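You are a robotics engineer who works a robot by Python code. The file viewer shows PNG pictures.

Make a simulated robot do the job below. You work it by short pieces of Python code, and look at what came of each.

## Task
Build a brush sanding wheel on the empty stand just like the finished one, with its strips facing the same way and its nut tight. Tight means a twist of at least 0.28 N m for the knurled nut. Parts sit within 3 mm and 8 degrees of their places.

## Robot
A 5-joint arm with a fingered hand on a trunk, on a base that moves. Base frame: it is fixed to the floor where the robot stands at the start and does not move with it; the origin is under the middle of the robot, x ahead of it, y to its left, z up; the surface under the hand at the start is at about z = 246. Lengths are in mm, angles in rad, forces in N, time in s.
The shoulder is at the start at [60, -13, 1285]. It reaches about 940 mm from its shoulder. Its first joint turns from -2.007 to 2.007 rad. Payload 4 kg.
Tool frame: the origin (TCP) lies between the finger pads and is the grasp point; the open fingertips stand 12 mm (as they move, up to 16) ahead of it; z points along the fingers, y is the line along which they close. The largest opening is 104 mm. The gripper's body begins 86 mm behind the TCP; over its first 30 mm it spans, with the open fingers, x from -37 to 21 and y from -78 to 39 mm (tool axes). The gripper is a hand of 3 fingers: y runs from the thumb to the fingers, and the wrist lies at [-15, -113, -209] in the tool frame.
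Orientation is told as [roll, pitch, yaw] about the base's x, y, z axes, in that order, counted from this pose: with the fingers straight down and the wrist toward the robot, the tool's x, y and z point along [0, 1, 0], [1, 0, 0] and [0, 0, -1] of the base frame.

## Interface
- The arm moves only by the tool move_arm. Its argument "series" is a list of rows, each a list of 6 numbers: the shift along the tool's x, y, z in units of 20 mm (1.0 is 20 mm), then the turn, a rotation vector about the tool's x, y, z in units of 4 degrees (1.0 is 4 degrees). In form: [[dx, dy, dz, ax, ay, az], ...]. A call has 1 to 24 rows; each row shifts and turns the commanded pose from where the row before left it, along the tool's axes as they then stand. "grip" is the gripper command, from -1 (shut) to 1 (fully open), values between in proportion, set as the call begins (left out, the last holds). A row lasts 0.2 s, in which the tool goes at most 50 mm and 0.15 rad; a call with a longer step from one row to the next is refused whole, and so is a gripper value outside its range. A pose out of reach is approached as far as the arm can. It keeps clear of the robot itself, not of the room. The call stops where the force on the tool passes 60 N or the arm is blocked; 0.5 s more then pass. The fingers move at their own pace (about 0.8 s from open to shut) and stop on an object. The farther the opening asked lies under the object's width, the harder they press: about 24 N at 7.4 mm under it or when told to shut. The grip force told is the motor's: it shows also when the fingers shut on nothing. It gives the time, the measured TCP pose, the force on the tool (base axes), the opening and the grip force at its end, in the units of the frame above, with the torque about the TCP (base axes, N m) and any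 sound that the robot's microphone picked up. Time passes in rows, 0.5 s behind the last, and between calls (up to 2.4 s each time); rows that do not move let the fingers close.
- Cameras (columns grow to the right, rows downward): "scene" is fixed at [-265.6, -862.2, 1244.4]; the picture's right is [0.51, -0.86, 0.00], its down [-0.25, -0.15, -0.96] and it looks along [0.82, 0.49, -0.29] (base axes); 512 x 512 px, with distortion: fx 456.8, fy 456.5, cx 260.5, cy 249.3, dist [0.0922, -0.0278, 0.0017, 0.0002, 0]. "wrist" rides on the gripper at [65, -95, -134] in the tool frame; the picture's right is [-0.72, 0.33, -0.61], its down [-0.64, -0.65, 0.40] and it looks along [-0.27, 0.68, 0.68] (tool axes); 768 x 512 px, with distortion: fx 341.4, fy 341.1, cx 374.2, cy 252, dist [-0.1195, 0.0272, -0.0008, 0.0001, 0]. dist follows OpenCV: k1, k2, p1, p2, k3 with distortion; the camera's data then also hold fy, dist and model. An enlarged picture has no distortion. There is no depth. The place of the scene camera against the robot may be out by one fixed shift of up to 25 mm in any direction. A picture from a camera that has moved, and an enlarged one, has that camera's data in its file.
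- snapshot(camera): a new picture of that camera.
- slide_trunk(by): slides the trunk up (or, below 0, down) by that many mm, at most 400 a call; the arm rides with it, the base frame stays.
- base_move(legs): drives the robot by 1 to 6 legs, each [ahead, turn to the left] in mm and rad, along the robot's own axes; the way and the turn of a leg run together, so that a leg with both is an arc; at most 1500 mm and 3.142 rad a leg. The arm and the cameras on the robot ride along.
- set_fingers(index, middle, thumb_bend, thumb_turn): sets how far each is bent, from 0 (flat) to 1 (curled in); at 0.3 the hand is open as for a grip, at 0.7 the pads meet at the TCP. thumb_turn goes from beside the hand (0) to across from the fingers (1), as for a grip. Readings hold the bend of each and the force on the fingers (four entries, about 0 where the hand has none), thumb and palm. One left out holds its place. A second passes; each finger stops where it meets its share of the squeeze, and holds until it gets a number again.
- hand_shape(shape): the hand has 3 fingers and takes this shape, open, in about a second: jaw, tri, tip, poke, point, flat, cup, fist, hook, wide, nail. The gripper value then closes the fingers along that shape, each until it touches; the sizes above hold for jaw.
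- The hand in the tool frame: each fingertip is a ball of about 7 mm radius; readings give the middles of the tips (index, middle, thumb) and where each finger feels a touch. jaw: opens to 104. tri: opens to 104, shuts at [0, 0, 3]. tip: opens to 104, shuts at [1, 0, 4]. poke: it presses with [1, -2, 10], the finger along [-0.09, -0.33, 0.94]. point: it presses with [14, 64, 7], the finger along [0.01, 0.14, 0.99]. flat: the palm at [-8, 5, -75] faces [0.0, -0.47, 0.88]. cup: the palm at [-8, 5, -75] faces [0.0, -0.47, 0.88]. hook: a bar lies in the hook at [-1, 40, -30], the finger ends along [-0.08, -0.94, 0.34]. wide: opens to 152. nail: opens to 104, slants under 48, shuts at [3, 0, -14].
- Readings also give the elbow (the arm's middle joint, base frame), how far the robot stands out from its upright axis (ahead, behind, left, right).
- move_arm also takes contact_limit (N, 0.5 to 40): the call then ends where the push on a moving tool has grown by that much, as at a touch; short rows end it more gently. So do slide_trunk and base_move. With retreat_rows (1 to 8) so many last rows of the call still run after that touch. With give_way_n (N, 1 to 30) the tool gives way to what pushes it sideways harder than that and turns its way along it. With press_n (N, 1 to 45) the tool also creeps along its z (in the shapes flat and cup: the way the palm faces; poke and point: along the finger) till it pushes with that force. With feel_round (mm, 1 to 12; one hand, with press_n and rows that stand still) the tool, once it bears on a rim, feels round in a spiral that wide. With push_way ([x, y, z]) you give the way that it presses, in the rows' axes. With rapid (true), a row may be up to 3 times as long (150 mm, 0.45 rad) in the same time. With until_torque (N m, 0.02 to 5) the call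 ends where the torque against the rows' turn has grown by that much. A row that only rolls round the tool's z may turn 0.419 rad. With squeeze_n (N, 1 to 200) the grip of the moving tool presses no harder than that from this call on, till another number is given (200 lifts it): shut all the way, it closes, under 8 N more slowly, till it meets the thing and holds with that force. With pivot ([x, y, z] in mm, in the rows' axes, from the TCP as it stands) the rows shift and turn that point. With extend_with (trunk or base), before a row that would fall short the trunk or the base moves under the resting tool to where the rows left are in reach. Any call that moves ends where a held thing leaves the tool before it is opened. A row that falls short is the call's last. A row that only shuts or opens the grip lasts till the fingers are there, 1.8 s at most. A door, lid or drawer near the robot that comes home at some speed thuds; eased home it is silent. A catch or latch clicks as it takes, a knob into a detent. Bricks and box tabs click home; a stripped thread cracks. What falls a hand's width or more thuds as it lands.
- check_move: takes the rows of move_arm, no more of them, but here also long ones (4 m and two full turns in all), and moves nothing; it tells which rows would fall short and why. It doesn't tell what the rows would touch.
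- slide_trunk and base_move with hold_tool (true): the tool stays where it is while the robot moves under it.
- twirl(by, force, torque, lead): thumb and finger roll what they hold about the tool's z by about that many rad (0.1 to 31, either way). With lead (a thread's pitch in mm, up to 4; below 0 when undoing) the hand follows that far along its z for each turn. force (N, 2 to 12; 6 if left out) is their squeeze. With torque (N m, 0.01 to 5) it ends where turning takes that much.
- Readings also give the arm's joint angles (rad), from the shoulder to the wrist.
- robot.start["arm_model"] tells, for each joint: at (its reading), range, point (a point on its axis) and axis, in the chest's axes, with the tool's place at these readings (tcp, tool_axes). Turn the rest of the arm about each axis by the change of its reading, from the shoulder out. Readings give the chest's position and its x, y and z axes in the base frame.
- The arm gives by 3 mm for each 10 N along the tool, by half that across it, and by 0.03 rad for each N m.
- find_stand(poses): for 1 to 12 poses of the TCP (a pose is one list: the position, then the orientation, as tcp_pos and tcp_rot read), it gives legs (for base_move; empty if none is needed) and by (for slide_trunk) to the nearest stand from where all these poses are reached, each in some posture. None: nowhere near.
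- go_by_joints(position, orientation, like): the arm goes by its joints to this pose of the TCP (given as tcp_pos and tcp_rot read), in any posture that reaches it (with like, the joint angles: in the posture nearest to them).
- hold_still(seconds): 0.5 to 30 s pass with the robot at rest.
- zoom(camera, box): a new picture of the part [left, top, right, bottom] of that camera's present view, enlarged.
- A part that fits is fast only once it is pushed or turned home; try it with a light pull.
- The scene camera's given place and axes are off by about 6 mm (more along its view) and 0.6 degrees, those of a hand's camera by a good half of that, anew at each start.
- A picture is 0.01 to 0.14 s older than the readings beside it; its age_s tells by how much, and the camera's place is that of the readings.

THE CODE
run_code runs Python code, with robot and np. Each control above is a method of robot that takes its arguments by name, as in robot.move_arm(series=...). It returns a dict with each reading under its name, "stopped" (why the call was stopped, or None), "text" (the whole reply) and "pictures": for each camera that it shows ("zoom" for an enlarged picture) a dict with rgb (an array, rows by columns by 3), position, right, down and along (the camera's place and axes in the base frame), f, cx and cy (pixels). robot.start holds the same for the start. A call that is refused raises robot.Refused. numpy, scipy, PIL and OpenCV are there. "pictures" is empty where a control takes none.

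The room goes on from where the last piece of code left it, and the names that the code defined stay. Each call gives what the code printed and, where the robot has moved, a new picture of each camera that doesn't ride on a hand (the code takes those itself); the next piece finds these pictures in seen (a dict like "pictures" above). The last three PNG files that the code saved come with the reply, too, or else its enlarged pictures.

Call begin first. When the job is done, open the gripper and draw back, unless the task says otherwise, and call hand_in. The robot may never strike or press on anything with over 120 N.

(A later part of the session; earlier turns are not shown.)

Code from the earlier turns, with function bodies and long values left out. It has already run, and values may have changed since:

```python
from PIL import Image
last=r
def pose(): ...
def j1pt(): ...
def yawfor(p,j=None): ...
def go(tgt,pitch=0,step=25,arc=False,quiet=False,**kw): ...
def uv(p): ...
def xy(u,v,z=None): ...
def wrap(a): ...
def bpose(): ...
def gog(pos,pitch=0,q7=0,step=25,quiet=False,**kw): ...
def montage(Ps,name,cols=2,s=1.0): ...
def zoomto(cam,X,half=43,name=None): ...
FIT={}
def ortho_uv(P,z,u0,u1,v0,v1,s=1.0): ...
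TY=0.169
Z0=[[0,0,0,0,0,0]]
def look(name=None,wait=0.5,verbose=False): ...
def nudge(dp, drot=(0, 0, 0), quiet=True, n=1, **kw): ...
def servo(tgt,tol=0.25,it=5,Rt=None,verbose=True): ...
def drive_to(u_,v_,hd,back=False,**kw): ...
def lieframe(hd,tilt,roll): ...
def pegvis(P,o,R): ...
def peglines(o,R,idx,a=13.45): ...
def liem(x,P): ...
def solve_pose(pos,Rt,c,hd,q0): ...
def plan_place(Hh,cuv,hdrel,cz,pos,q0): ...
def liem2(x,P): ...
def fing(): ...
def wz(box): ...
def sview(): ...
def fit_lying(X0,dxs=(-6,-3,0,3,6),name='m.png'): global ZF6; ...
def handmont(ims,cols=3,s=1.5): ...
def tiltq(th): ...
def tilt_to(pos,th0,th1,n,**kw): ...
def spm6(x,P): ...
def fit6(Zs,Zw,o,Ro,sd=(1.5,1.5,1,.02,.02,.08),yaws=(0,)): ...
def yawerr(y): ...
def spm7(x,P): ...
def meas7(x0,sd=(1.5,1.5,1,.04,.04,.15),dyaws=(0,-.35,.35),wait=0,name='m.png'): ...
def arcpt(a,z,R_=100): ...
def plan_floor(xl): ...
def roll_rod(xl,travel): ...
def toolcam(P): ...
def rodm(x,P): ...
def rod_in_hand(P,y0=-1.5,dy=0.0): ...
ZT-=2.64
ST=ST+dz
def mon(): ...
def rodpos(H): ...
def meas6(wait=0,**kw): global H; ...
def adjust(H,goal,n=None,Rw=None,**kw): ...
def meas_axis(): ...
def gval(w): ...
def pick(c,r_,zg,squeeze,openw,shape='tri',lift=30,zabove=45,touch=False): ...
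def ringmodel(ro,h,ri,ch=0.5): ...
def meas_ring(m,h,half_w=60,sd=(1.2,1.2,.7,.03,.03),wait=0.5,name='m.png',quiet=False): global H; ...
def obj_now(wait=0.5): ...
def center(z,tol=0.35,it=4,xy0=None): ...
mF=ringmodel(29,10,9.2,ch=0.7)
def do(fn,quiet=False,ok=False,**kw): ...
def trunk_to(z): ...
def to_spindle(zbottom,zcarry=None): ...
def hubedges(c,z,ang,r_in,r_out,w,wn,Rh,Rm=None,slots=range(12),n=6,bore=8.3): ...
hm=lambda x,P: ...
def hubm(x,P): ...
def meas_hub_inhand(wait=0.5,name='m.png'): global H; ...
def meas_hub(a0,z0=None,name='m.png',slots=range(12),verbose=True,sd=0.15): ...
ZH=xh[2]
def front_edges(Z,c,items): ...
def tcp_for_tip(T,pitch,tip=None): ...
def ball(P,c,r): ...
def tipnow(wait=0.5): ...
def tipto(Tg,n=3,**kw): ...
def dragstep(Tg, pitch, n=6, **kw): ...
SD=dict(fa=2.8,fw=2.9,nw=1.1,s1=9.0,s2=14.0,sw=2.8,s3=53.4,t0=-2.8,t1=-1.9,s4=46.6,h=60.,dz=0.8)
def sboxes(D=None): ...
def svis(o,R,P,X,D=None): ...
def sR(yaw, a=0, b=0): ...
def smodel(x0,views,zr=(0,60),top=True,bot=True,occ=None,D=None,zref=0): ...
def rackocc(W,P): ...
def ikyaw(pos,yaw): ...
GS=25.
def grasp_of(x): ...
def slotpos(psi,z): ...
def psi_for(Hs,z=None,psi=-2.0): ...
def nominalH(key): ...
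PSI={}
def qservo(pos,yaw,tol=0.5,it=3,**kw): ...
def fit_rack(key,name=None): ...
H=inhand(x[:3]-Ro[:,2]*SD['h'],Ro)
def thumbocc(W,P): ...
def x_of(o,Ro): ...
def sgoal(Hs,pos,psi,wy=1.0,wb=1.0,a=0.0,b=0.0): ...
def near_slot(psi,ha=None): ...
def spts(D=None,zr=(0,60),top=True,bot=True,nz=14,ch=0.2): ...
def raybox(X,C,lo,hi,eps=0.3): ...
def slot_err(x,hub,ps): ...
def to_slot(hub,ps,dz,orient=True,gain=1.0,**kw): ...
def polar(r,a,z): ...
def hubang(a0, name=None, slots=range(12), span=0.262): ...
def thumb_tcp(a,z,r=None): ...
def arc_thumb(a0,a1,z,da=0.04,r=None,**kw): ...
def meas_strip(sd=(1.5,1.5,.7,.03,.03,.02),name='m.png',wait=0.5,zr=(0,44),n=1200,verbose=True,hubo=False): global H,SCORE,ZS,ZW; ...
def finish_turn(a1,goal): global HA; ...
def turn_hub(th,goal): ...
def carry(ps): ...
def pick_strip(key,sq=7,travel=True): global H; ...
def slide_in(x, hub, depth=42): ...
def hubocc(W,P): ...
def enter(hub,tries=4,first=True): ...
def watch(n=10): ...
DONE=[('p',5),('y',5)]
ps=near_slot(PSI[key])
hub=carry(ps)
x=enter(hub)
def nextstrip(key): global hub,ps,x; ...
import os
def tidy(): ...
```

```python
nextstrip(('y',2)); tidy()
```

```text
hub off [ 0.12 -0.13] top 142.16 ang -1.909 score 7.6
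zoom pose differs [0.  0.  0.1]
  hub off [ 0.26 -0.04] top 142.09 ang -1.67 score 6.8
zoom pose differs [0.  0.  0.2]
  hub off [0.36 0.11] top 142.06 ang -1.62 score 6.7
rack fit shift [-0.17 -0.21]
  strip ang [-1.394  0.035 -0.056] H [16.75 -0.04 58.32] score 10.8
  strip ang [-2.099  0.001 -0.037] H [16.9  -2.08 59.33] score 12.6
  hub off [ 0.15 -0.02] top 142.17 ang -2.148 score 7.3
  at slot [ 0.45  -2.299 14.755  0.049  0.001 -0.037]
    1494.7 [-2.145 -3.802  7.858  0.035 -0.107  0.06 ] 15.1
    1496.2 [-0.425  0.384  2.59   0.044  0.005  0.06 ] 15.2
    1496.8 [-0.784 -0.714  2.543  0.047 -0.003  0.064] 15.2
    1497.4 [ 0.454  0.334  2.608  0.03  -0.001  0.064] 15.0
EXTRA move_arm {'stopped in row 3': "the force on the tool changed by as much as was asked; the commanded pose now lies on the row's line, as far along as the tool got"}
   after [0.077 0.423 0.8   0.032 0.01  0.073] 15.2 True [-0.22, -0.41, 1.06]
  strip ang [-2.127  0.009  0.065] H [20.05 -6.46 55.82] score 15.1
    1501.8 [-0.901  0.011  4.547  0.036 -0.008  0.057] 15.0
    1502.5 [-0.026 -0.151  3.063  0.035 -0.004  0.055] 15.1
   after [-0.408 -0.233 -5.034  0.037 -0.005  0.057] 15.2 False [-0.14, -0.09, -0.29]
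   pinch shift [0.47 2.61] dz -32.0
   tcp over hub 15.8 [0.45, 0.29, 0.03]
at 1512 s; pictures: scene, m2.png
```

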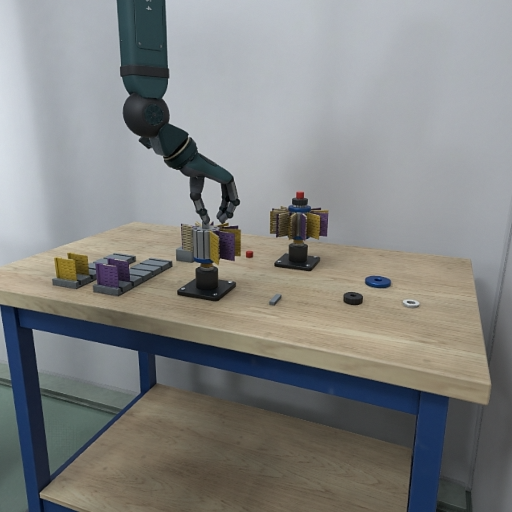

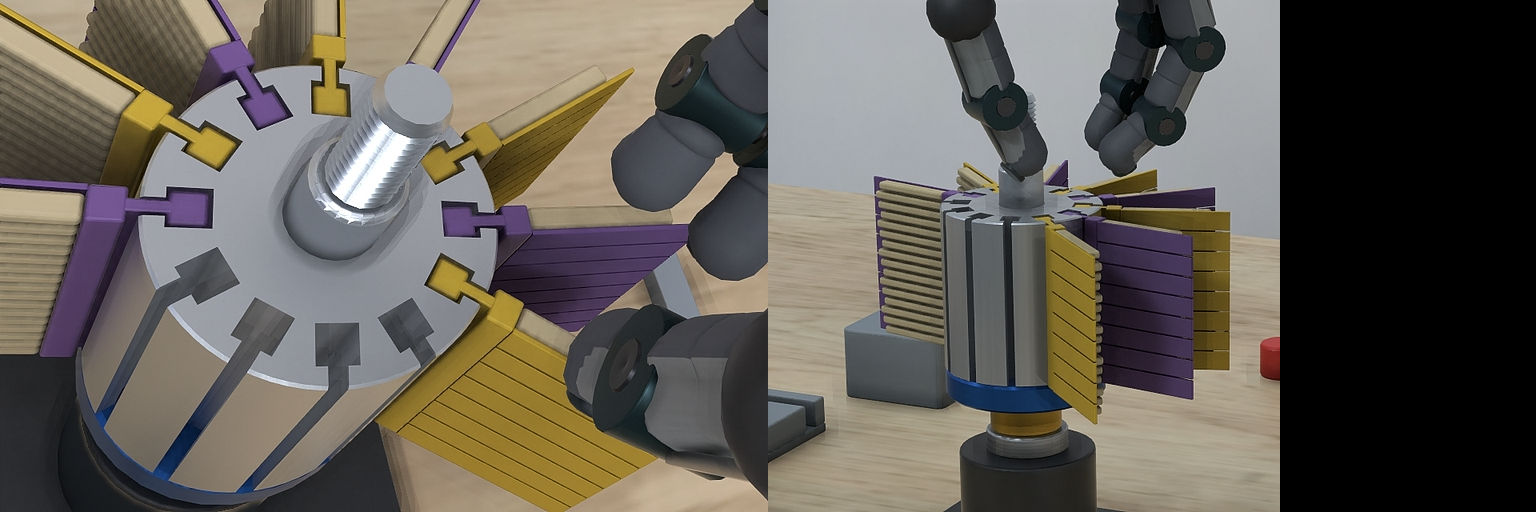

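```python
_ms=meas_strip
def meas_strip(*a,**kw):
    global H
    Hin=H; x=_ms(*a,**kw)
    if SCORE<13.4 and not kw.get('hubo'):
        best=(SCORE,H,x)
        for sd in ((1.5,1.5,.8,.07,.07,.04),(2,2,1.2,.1,.1,.06)):
            H=Hin; k2=dict(kw); k2.update(sd=sd,n=5000,wait=0); x=_ms(**k2)
            if SCORE>best[0]: best=(SCORE,H,x)
            if SCORE>13.4: break
        globals()['SCORE'],H,x=best
    return x
nextstrip(('p',1)); tidy()
```

```text
hub off [-0.04  0.16] top 142.17 ang -2.136 score 7.4
  hub off [ 0.27 -0.11] top 142.15 ang -1.411 score 5.9
zoom pose differs [ 0.  -0.1  0. ]
  hub off [0.23 0.02] top 142.12 ang -1.361 score 5.9
rack fit shift [-0.07 -0.26]
  strip ang [-1.375 -0.013  0.001] H [30.51 -1.6  51.64] score 14.5
  strip ang [-1.846 -0.042  0.036] H [30.89 -3.71 51.2 ] score 14.6
  hub off [ 0.17 -0.27] top 142.18 ang -1.889 score 7.3
  at slot [-0.587 -4.103 16.407  0.042 -0.042  0.036]
    1559.0 [-0.639  0.624  4.058  0.006 -0.001  0.039] 14.5
    1559.5 [ 0.042 -0.011  2.945  0.003 -0.     0.039] 14.7
   after [-0.341  0.089 -4.097  0.005 -0.002  0.042] 15.0 False [-0.04, -0.03, -0.42]
   pinch shift [0.25 1.83] dz -32.9
   tcp over hub 15.1 [-0.05, 0.39, 0.41]
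at 1569 s; pictures: scene, m2.png
```

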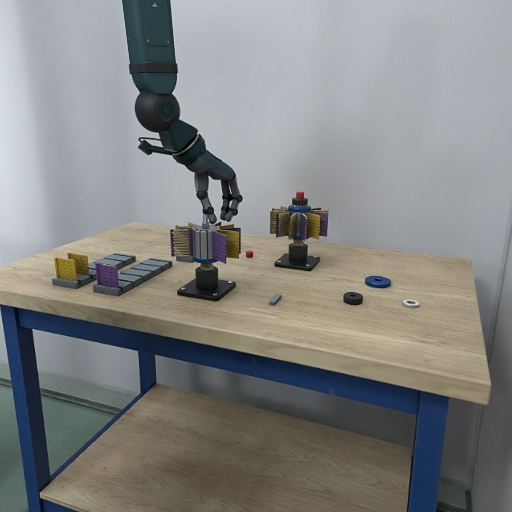

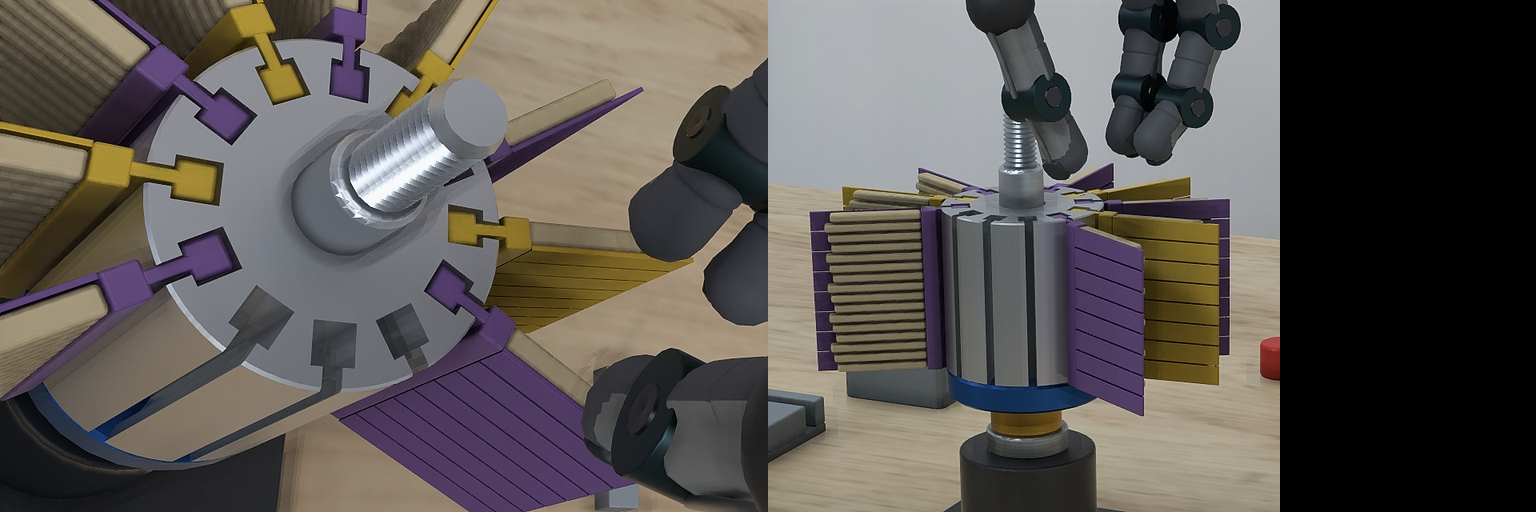

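```python
nextstrip(('y',1)); tidy()
```

```text
hub off [ 0.11 -0.22] top 142.18 ang -1.884 score 7.5
  hub off [ 0.19 -0.15] top 142.12 ang -1.724 score 6.8
zoom pose differs [ 0.   0.1 -0.1]
  hub off [0.3  0.08] top 142.14 ang -1.629 score 6.7
rack fit shift [-0.23 -0.3 ]
  strip ang [-1.342 -0.014  0.032] H [21.68 -3.17 55.71] score 15.2
  strip ang [-2.13  -0.035  0.034] H [20.29 -3.78 55.88] score 15.3
  hub off [ 0.17 -0.02] top 142.17 ang -2.156 score 7.1
  at slot [ 0.26  -2.728 15.784  0.026 -0.035  0.034]
    1622.5 [-0.339 -0.96   4.57   0.028 -0.01   0.039] 15.3
    1623.1 [ 0.029 -0.709  3.409  0.03  -0.032  0.045] 14.7
    1623.6 [-0.512  1.026  2.603  0.03  -0.023  0.042] 15.2
    1624.3 [ 0.01   0.047  2.069  0.028 -0.003  0.036] 15.3
EXTRA move_arm {'stopped in row 3': "the force on the tool changed by as much as was asked; the commanded pose now lies on the row's line, as far along as the tool got"}
   after [-0.784  0.417  0.803  0.034 -0.012  0.054] 15.3 True [0.04, -0.54, 0.93]
  strip ang [-2.123 -0.015  0.043] H [20.47 -4.2  55.48] score 15.2
    1627.9 [-0.383  0.179  4.519  0.041  0.009  0.045] 15.4
    1628.4 [ 0.484 -0.154  3.18   0.042  0.002  0.048] 15.1
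    1629.1 [-0.468  0.381  2.645  0.041  0.006  0.046] 15.3
EXTRA move_arm {'stopped in row 3': "the force on the tool changed by as much as was asked; the commanded pose now lies on the row's line, as far along as the tool got"}
   after [-0.936 -0.006  0.171  0.04   0.005  0.055] 15.4 True [-0.04, -0.01, -0.08]
  strip ang [-2.121  0.005  0.056] H [21.   -4.55 55.26] score 15.1
    1632.9 [ 0.833  0.257  3.788  0.039 -0.004  0.053] 15.1
    1633.4 [-0.797 -0.287  2.737  0.04  -0.004  0.054] 15.1
    1633.9 [-0.277  0.688  2.579  0.038  0.009  0.049] 15.4
    1634.4 [ 0.342 -0.683  2.335  0.037  0.004  0.05 ] 15.1
    1634.8 [ 0.327 -0.607  2.437  0.037  0.003  0.05 ] 15.1
    1635.2 [-0.149  0.757  3.408  0.038 -0.001  0.052] 15.2
    1635.9 [ 0.396 -0.342  2.139  0.037  0.003  0.05 ] 15.3
   after [-0.344 -0.08  -3.944  0.043 -0.011  0.058] 15.0 False [-0.13, 0.11, 0.04]
   pinch shift [0.01 3.05] dz -33.1
   tcp over hub 15.1 [0.47, 0.03, 0.92]
at 1645 s; pictures: scene, m2.png
```

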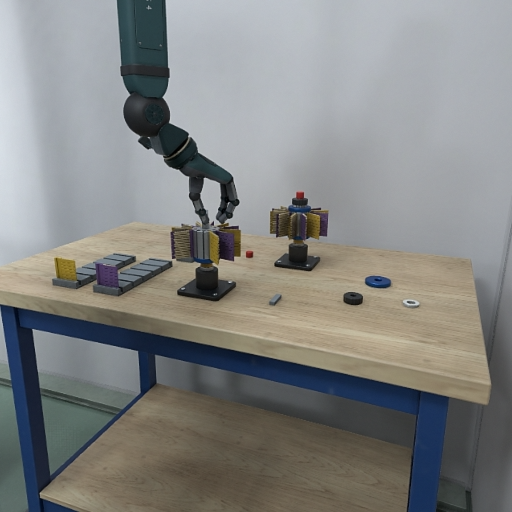

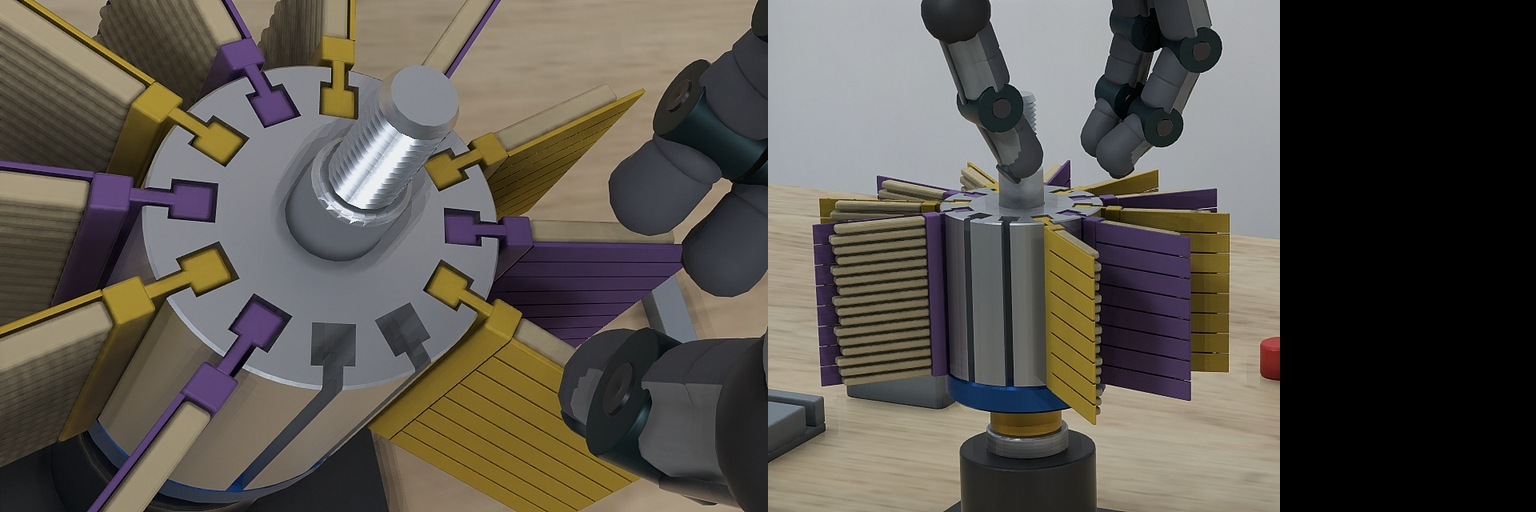

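```python
RS=22.3
nextstrip(('p',0)); tidy()
```

```text
hub off [-0.15  0.04] top 142.17 ang -2.156 score 7.5
  hub off [0.25 0.03] top 142.13 ang -1.363 score 5.7
  hub off [0.23 0.19] top 142.13 ang -1.346 score 5.7
rack fit shift [-0.25 -0.19]
  strip ang [-1.38  -0.08  -0.015] H [29.6  -2.41 53.51] score 9.3
  strip ang [-1.241 -0.074 -0.   ] H [ 28.93 -10.1   51.34] score 14.2
  strip ang [-1.86  -0.018  0.072] H [29.54 -8.45 51.88] score 14.7
  hub off [ 0.18 -0.04] top 142.2 ang -1.876 score 7.4
  at slot [ 0.178  0.675 16.161  0.016 -0.018  0.072]
    1698.3 [-0.174 -0.142  3.764  0.038  0.     0.051] 14.6
   after [-0.507 -0.242 -3.461  0.04  -0.007  0.057] 14.9 False [0.04, 0.03, -0.2]
   pinch shift [-0.47  2.59] dz -33.5
EXTRA move_arm {'stopped in row 5': "the force on the tool changed by as much as was asked; the commanded pose now lies on the row's line, as far along as the tool got"}
STOP move_arm stopped in row 5: the force on the tool changed by as much as was asked; the commanded pose now lies on the row's line, as far along as the tool got
Traceback (most recent call last):
  File "code144", line 37, in slide_in
    nudge(np.r_[d*0.7,dz*0.4],n=7,contact_limit=3.5); nudge(np.r_[d*0.3,dz*0.6],n=8,contact_limit=3.5)
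    ~~~~~^^^^^^^^^^^^^^^^^^^^^^^^^^^^^^^^^^^^^^^^^^^
  File "code31", line 17, in nudge
    return do('move_arm',quiet=quiet,series=[row]*n,**kw)
  File "code105", line 4, in do
    r=_do2(fn,quiet=quiet,ok=ok,**kw)
  File "code55", line 15, in do
    print('STOP',fn,r['stopped']); raise Halt(r['stopped'])
                                   ^^^^^^^^^^^^^^^^^^^^^^^^
Halt: stopped in row 5: the force on the tool changed by as much as was asked; the commanded pose now lies on the row's line, as far along as the tool got
at 1701 s; pictures: scene, za.png, zb.png, m.png
```

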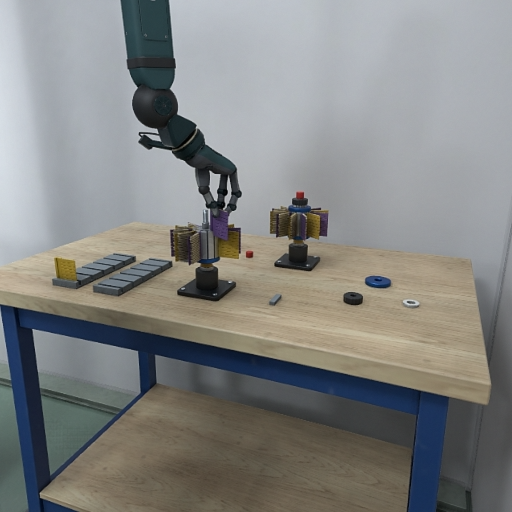

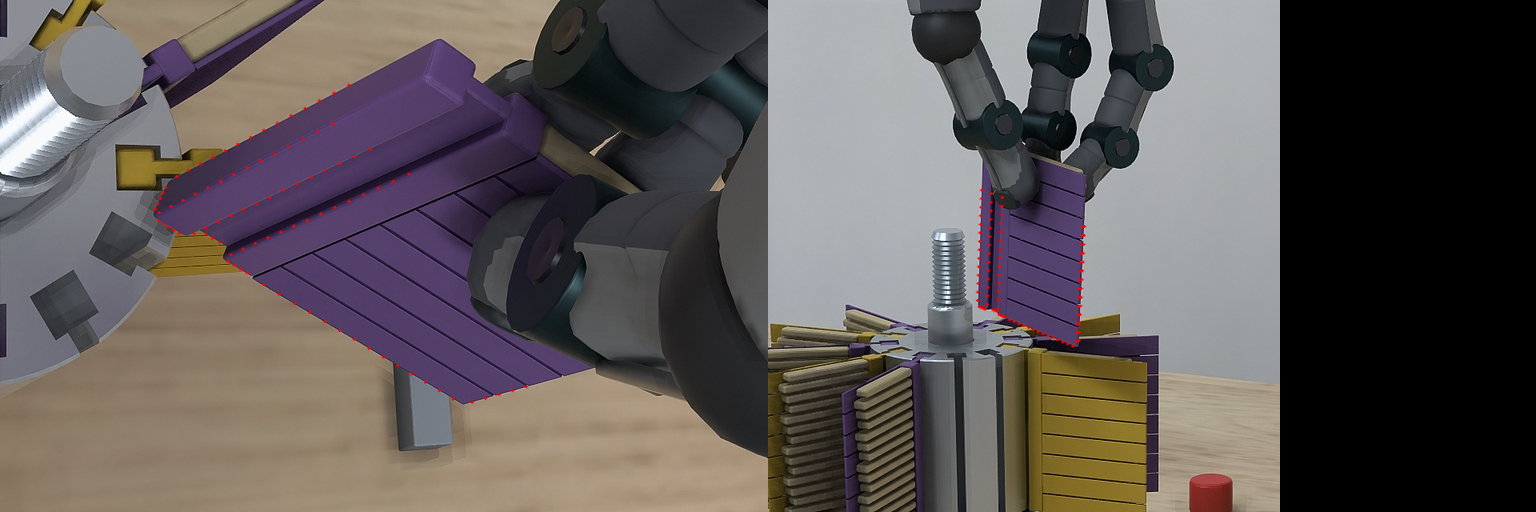

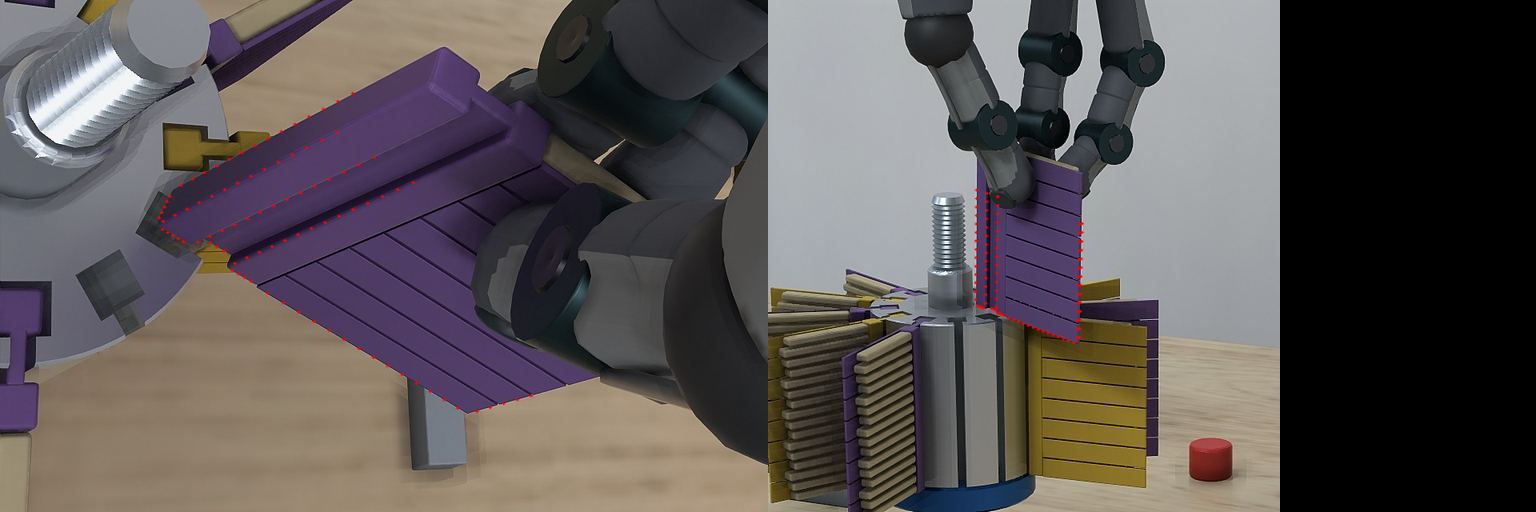

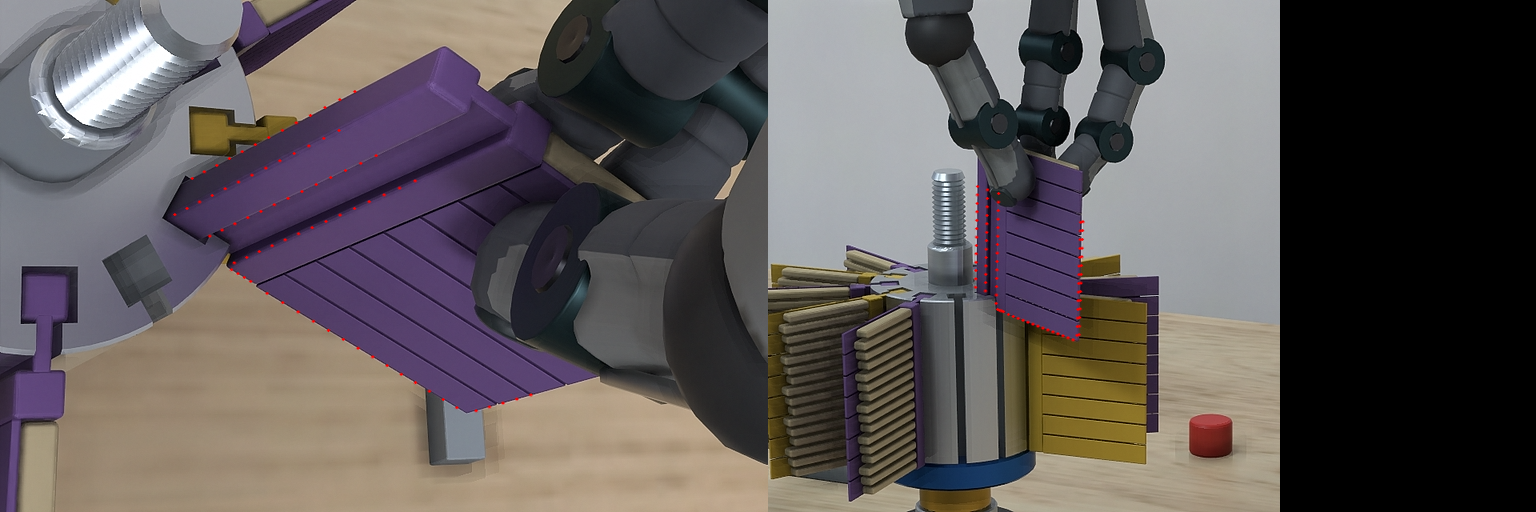

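```python
x=meas_strip(sd=(1,1,1.5,.02,.02,.04),n=2000,name='m.png',hubo=True); e=slot_err(x,hub,hub[3]); print(e.round(3)); fing(); h0=hubang(hub[3],span=0.1)
```

```text
strip ang [-1.813  0.006  0.054] H [29.58 -9.08 51.57] score 15.0
[-0.52  -0.275 -8.801  0.063  0.006  0.054]
    0.0 [[8.6, 4.1, 4.4], [-9.6, 7.6, 4.2], [-0.4, -11.3, 2.7]] [6.4, 2.2, 0.0, 0.1, 8.3, 0.0] [[8.0, -1.2, 4.5], [-10.1, 3.0, 4.3], [1.2, -4.8, 2.7]] [0.15, 0.29, -0.09]
  hub off [-0.03 -0.24] top 142.15 ang -1.872 score 7.2
at 1702 s; pictures: scene, m.png
```

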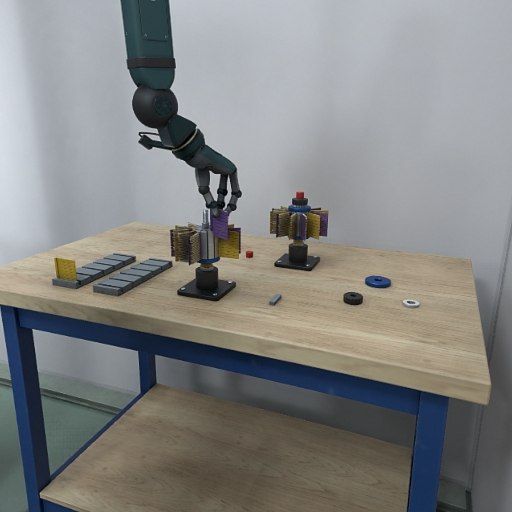

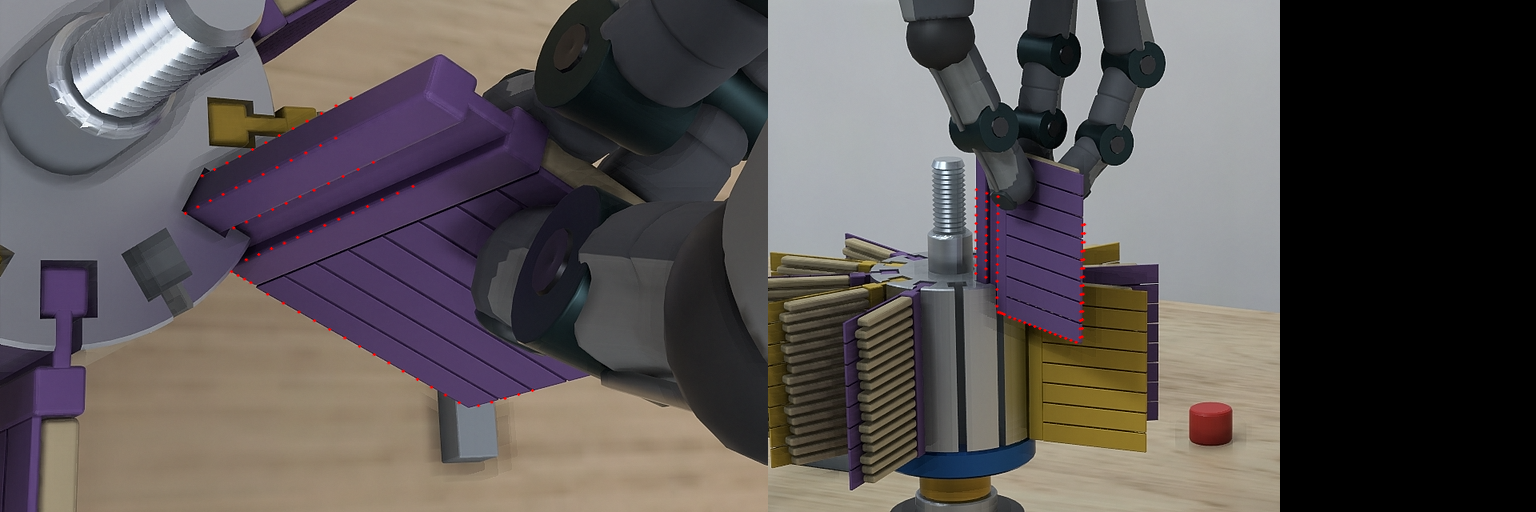

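```python
ps=h0[3]; es=np.array([np.cos(ps),np.sin(ps),0]); et=np.array([-es[1],es[0],0])
nudge(-2.6*es-0.8*et+[0,0,1.0],n=5,contact_limit=4,squeeze_n=5,ok=True)
x=meas_strip(sd=(1,1,1.5,.02,.02,.04),n=2000,name='m.png',hubo=True); e=slot_err(x,h0,ps); print(e.round(3)); fing()
r=nudge([0,0,-10],n=6,contact_limit=3.5,ok=True)
x=meas_strip(sd=(1,1,1.5,.02,.02,.04),n=2000,name='m.png',hubo=True); e=slot_err(x,h0,ps); print(e.round(3)); fing()
```

```text
strip ang [-1.815  0.028  0.008] H [27.33 -7.76 52.84] score 14.8
[-1.243 -0.367 -9.471  0.057  0.028  0.008]
    0.0 [[8.6, 4.1, 4.4], [-9.6, 7.6, 4.2], [-0.4, -11.3, 2.7]] [5.2, 2.0, 0.0, 0.0, 6.8, 0.0] [[7.4, -0.6, 3.9], [-10.5, 1.9, 3.7], [1.0, -4.4, 2.6]] [0.1, -0.85, 0.6]
  strip ang [-1.817  0.007 -0.   ] H [26.72 -8.49 52.94] score 14.7
[ -1.293  -0.449 -18.983   0.055   0.007  -0.   ]
    0.0 [[9.2, 3.8, 5.3], [-9.6, 7.6, 4.2], [-0.4, -11.3, 2.7]] [5.1, 2.1, 0.1, 0.1, 6.6, 0.0] [[7.6, -1.0, 4.4], [-10.1, 1.2, 4.1], [1.2, -5.2, 2.5]] [0.22, -1.23, 0.34]
at 1706 s; pictures: scene, m.png
```

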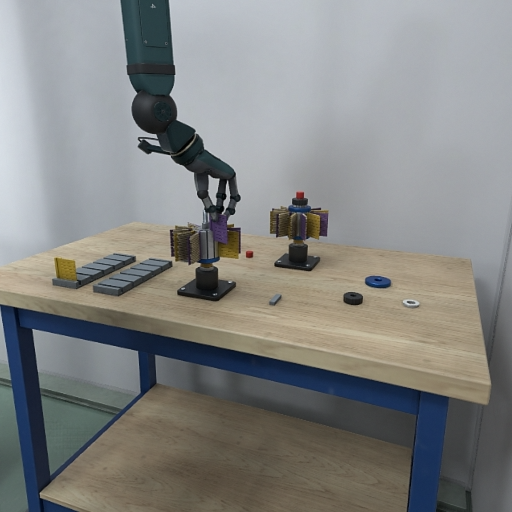

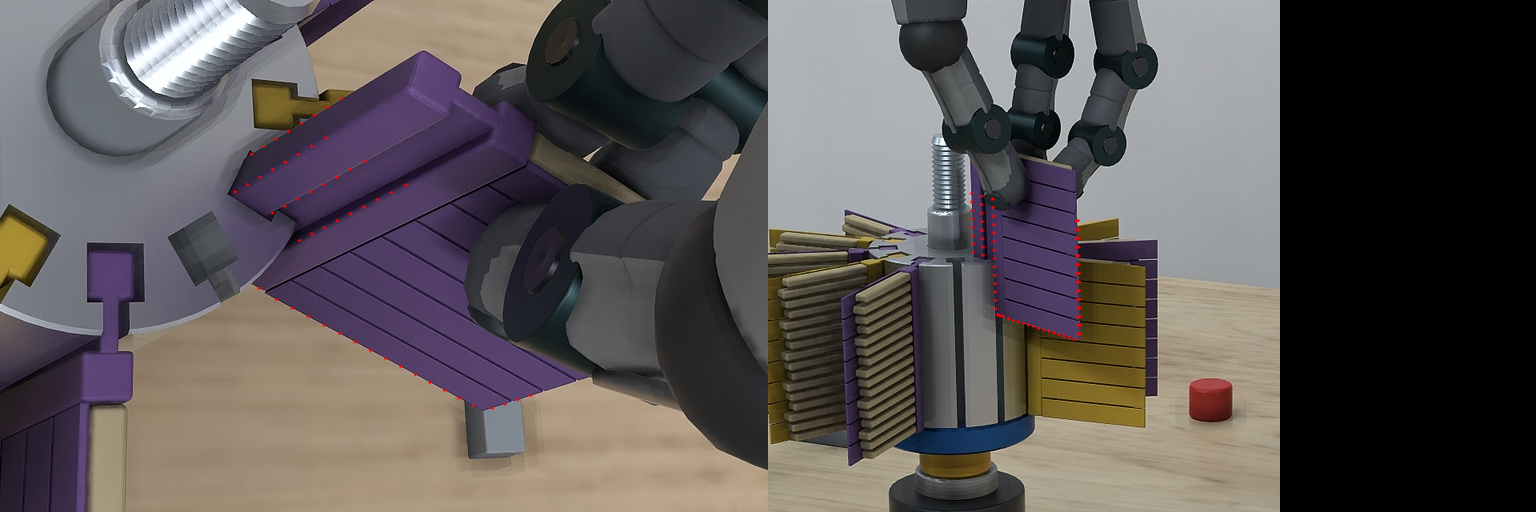

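```python
r=nudge(0.9*es+[0,0,-18],n=8,contact_limit=3.5); p,R=look(); print(p[2]-ZH,last['mean force'])
do('move_arm',quiet=True,series=Z0*5,grip=gval(16),squeeze_n=200)
nudge([0,0,18],n=3); look(); DONE.append(('p',0))
c=slotpos(ps,ZH); Zw=zoomto('wrist',np.r_[ST[:2],ZH]*0.5+c*0.5,75); Zs=zoomto('scene',np.r_[ST[:2],ZH-20],43); montage([Zw,Zs],'m2.png')
hub=hubang(ps,span=0.15)
```

```text
17.783223373166948 [0.36, -0.38, 0.45]
  hub off [-0.03  0.24] top 142.19 ang -1.903 score 7.5
at 1712 s; pictures: scene, m2.png
```

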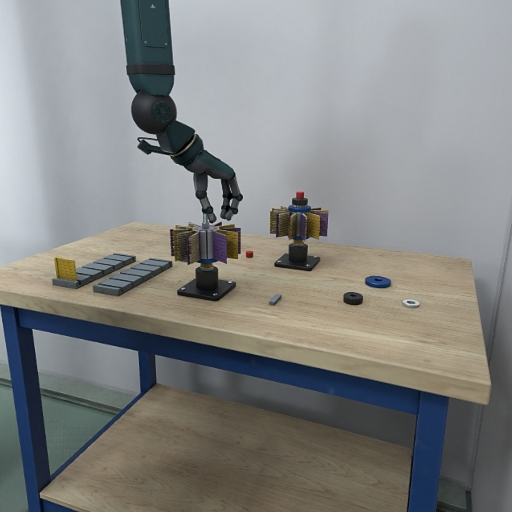

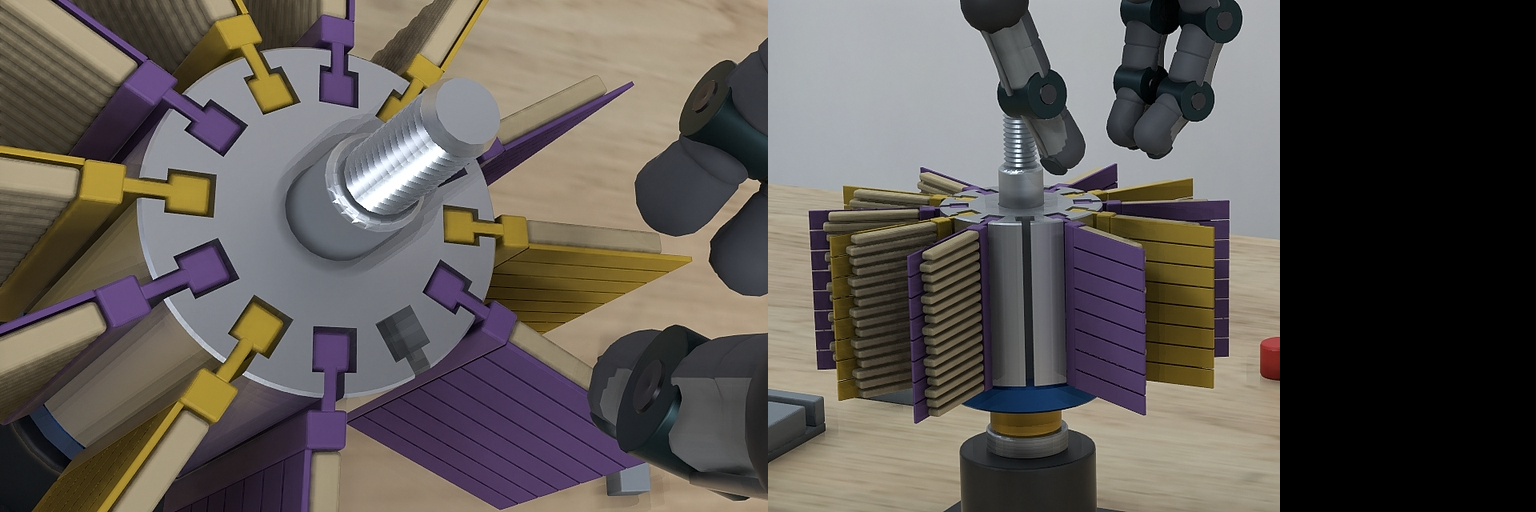

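```python
def slide_in(x,hub,depth=42):
    ps=hub[3]; Ro=sR(*x[3:]); pin=x[:3]+Ro@[GS,0,SD['h']-8]
    want=hub[:2]+(22.1+GS)*np.array([np.cos(ps),np.sin(ps)]); d=want-pin[:2]; dz=hub[2]-depth-x[2]
    print('   pinch shift',d.round(2),'dz',round(dz,1))
    nudge(np.r_[d*0.8,-4],n=5,contact_limit=3.5); nudge(np.r_[d*0.2,dz+4],n=14,contact_limit=3.5)
    p,R=look(); print('   tcp over hub',round(p[2]-ZH,1),last['mean force'])
    do('move_arm',quiet=True,series=Z0*5,grip=gval(16),squeeze_n=200)
    nudge([0,0,18],n=3); look()
    c=slotpos(ps,ZH); Zw=zoomto('wrist',np.r_[ST[:2],ZH]*0.5+c*0.5,75); Zs=zoomto('scene',np.r_[ST[:2],ZH-20],43); montage([Zw,Zs],'m2.png')
PSI['y',0]+=0.04
nextstrip(('y',0)); tidy()
```

```text
hub off [-0.03  0.24] top 142.19 ang -1.903 score 7.5
zoom pose differs [0.  0.1 0. ]
  hub off [ 0.19 -0.02] top 142.1 ang -1.639 score 6.7
zoom pose differs [ 0.   0.  -0.2]
  hub off [0.24 0.19] top 142.15 ang -1.597 score 6.5
rack fit shift [-0.22 -0.11]
  strip ang [-1.411 -0.02   0.012] H [20.02 -2.06 56.7 ] score 15.4
  strip ang [-2.135 -0.04  -0.017] H [20.03 -2.95 56.71] score 15.4
  hub off [ 0.13 -0.01] top 142.19 ang -2.125 score 7.3
  at slot [ 0.917 -2.02  15.596 -0.01  -0.04  -0.017]
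    1772.6 [-0.073 -0.319  4.292 -0.016 -0.011 -0.017] 15.2
   after [-0.336 -0.074 -4.767 -0.014 -0.01  -0.015] 15.4 False [0.27, 0.0, -0.12]
   pinch shift [-0.58 -0.69] dz -32.2
   tcp over hub 18.1 [-0.52, 0.07, 0.35]
at 1782 s; pictures: scene, m2.png
```

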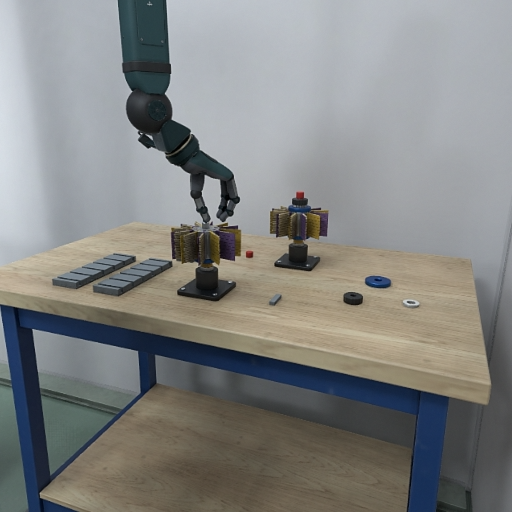

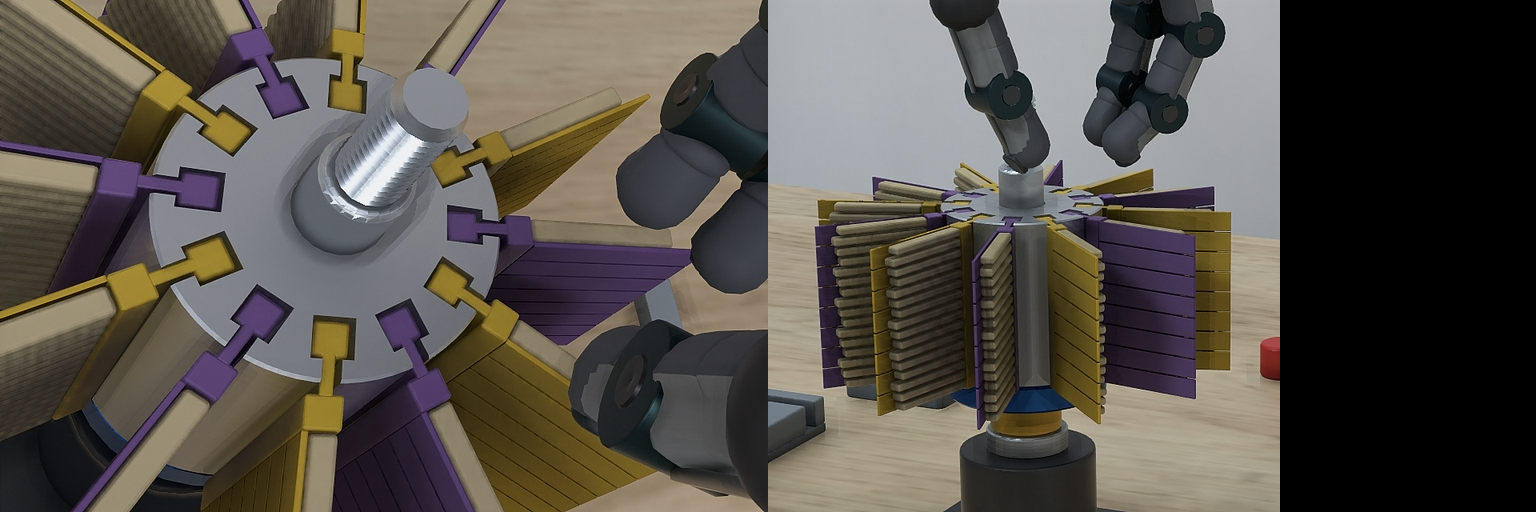

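```python
h0=hubang(hub[3],span=0.15); th=h0[3]; goal=TY-2*np.pi/3
do('move_arm',quiet=True,series=Z0*3,grip=1,squeeze_n=200); a=th-0.25
gog(thumb_tcp(a,ZH+24),0,0,step=12,quiet=True)
servo(thumb_tcp(a,ZH+12),tol=0.6,it=3,verbose=False)
nudge([0,0,-20],n=8,contact_limit=2)
a1=goal-0.152-0.03
arc_thumb(a,a1,ZH-8,contact_limit=6); look(); print(goal)
xh=finish_turn(a1,goal)
def topview(name='z.png',c=None,z=None,dz=85):
    c=ST if c is None else c; yw=yawfor(c); f=np.array([np.cos(yw),np.sin(yw)]); l=np.array([-f[1],f[0]])
    go(np.r_[c[:2]+35*f-95*l,ZH+dz+25],quiet=True); look()
    Z=zoomto('wrist',np.r_[c[:2],ZH],150); u_,v_=uv(c)
    im=ortho_uv(Z,ZH-0.5,u_-100,u_+100,v_-100,v_+100,s=4); Image.fromarray(im).save(name); return Z
ZTOP=topview()
```

```text
hub off [-0.01 -0.14] top 142.19 ang -2.122 score 7.5
-1.9253951023931952
zoom pose differs [0.1 0.  0. ]
  hub off [ 0.24 -0.06] top 142.13 ang -1.972 score 7.3
zoom pose differs [ 0.   0.1 -0.1]
  hub off [ 0.42 -0.13] top 142.12 ang -1.928 score 7.2
zoom pose differs [ 0.1  0.  -0.1]
at 1816 s; pictures: scene, z.png
```

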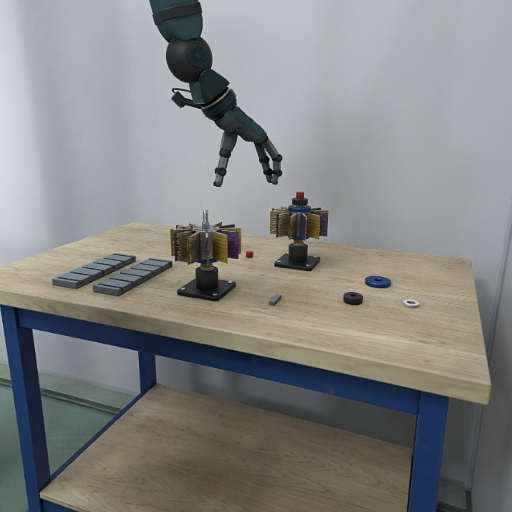

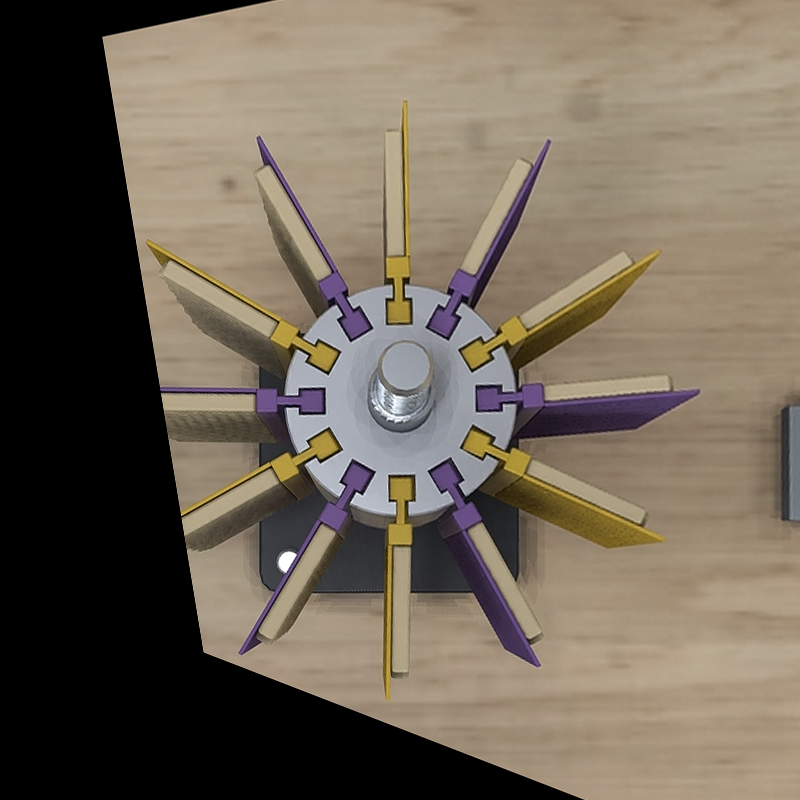

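```python
j=j1pt(); h=bpose()[2]
go(np.r_[pose()[0][:2],ZT+300],quiet=True)
go(np.r_[j[:2]+480*np.array([np.cos(h),np.sin(h)]),ZT+300],arc=True,quiet=True)
do('base_move',quiet=True,legs=[[-185,0]]); print(uv(bpose()),wrap(bpose()[2]-TY))
drive_to(-20,-280,None)
look('w.png',verbose=True); print(last['chest position'])
for k in ('fl1','washer','nut','cap'): print(k,np.linalg.norm(FIT[k][:2]-j1pt()[:2]))
print(np.linalg.norm(ST[:2]-j1pt()[:2]))
```

```text
[-244.398 -119.597] -0.006000000000000227
base uv [ -21.8   -281.747] hd -0.6160000000000001 j1 [  24.766 -313.654]
true [ 513.036 -514.134 1151.481] [ 0.001 -0.002 -0.483] read [513.9, -514.0, 1149.9] [0.002, -0.001, -0.482] n 447
[25.9, -279.1, 1462.7]
fl1 713.7173849862269
washer 684.4465412877611
nut 588.1554325038524
cap 675.4872099418678
413.83246850413184
at 1830 s; pictures: scene, w.png
```

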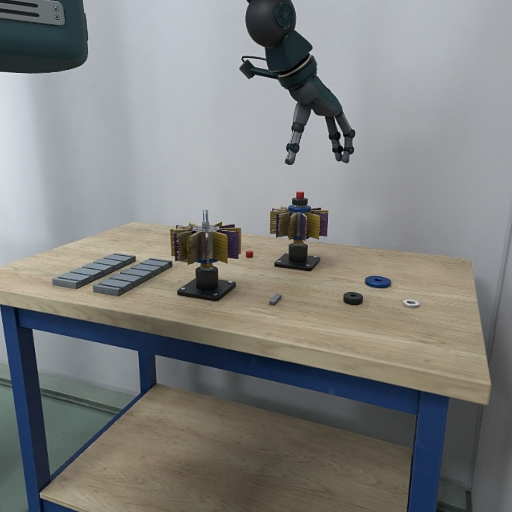

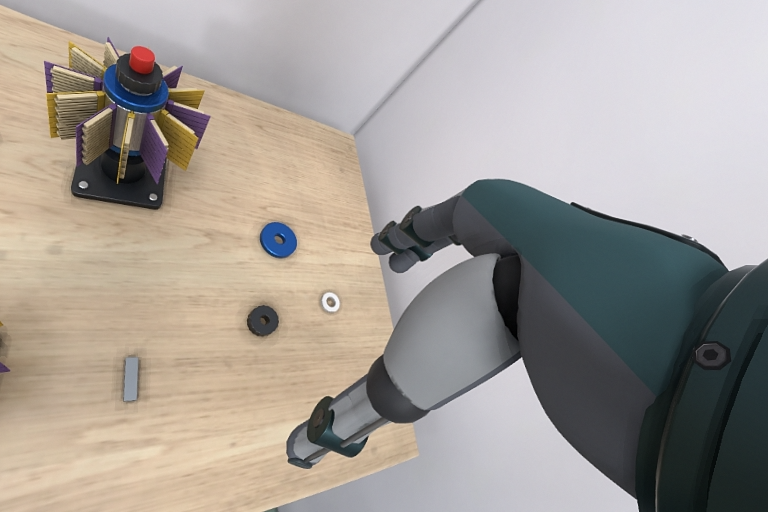

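```python
trunk_to(1305)
go(np.r_[xy(580,-690)[:2],ZT+110],quiet=True)
H=pick(FIT['fl1'],28.9,ZT+13,10,74,touch=True)
x=meas_ring(mF,10,60); fing()
```

```text
EXTRA move_arm {'stopped in row 8': "the force on the tool changed by as much as was asked; the commanded pose now lies on the row's line, as far along as the tool got"}
at [ 0.776 -0.137 -1.736] stopped in row 8: the force on the tool changed by as much as was asked; the commanded pose now lies on the row's line, as far along as the tool got
    51.0 [[8.9, 32.2, 3.6], [-8.4, 31.5, 3.8], [0.6, -33.6, 3.5]] [4.9, 4.7, 0.1, 0.1, 10.0, 0.1] [[7.3, 27.8, 3.4], [-7.5, 28.6, 3.4], [0.5, -29.3, 2.9]] [0.26, 0.01, 0.78]
    50.4 [[8.9, 32.2, 3.6], [-9.4, 31.7, 4.1], [1.3, -35.1, 3.1]] [4.8, 4.2, 0.0, 0.0, 9.5, 0.0] [[8.2, 26.7, 3.6], [-7.9, 27.0, 4.1], [1.3, -29.2, 3.4]] [0.59, -0.39, -0.49]
H [ 0.158  0.15  11.63 ] off axis [ 244.979 -306.896] z-ZT 29.77 tilt [0.011 0.004] score 11.6 191
    50.4 [[8.9, 32.2, 3.6], [-9.4, 31.7, 4.1], [-0.2, -33.8, 2.6]] [4.8, 4.2, 0.1, 0.0, 9.7, 0.1] [[8.1, 27.1, 5.1], [-7.2, 26.8, 3.5], [0.6, -28.5, 3.4]] [-0.14, -0.01, -0.73]
at 1851 s; pictures: scene, m.png
```

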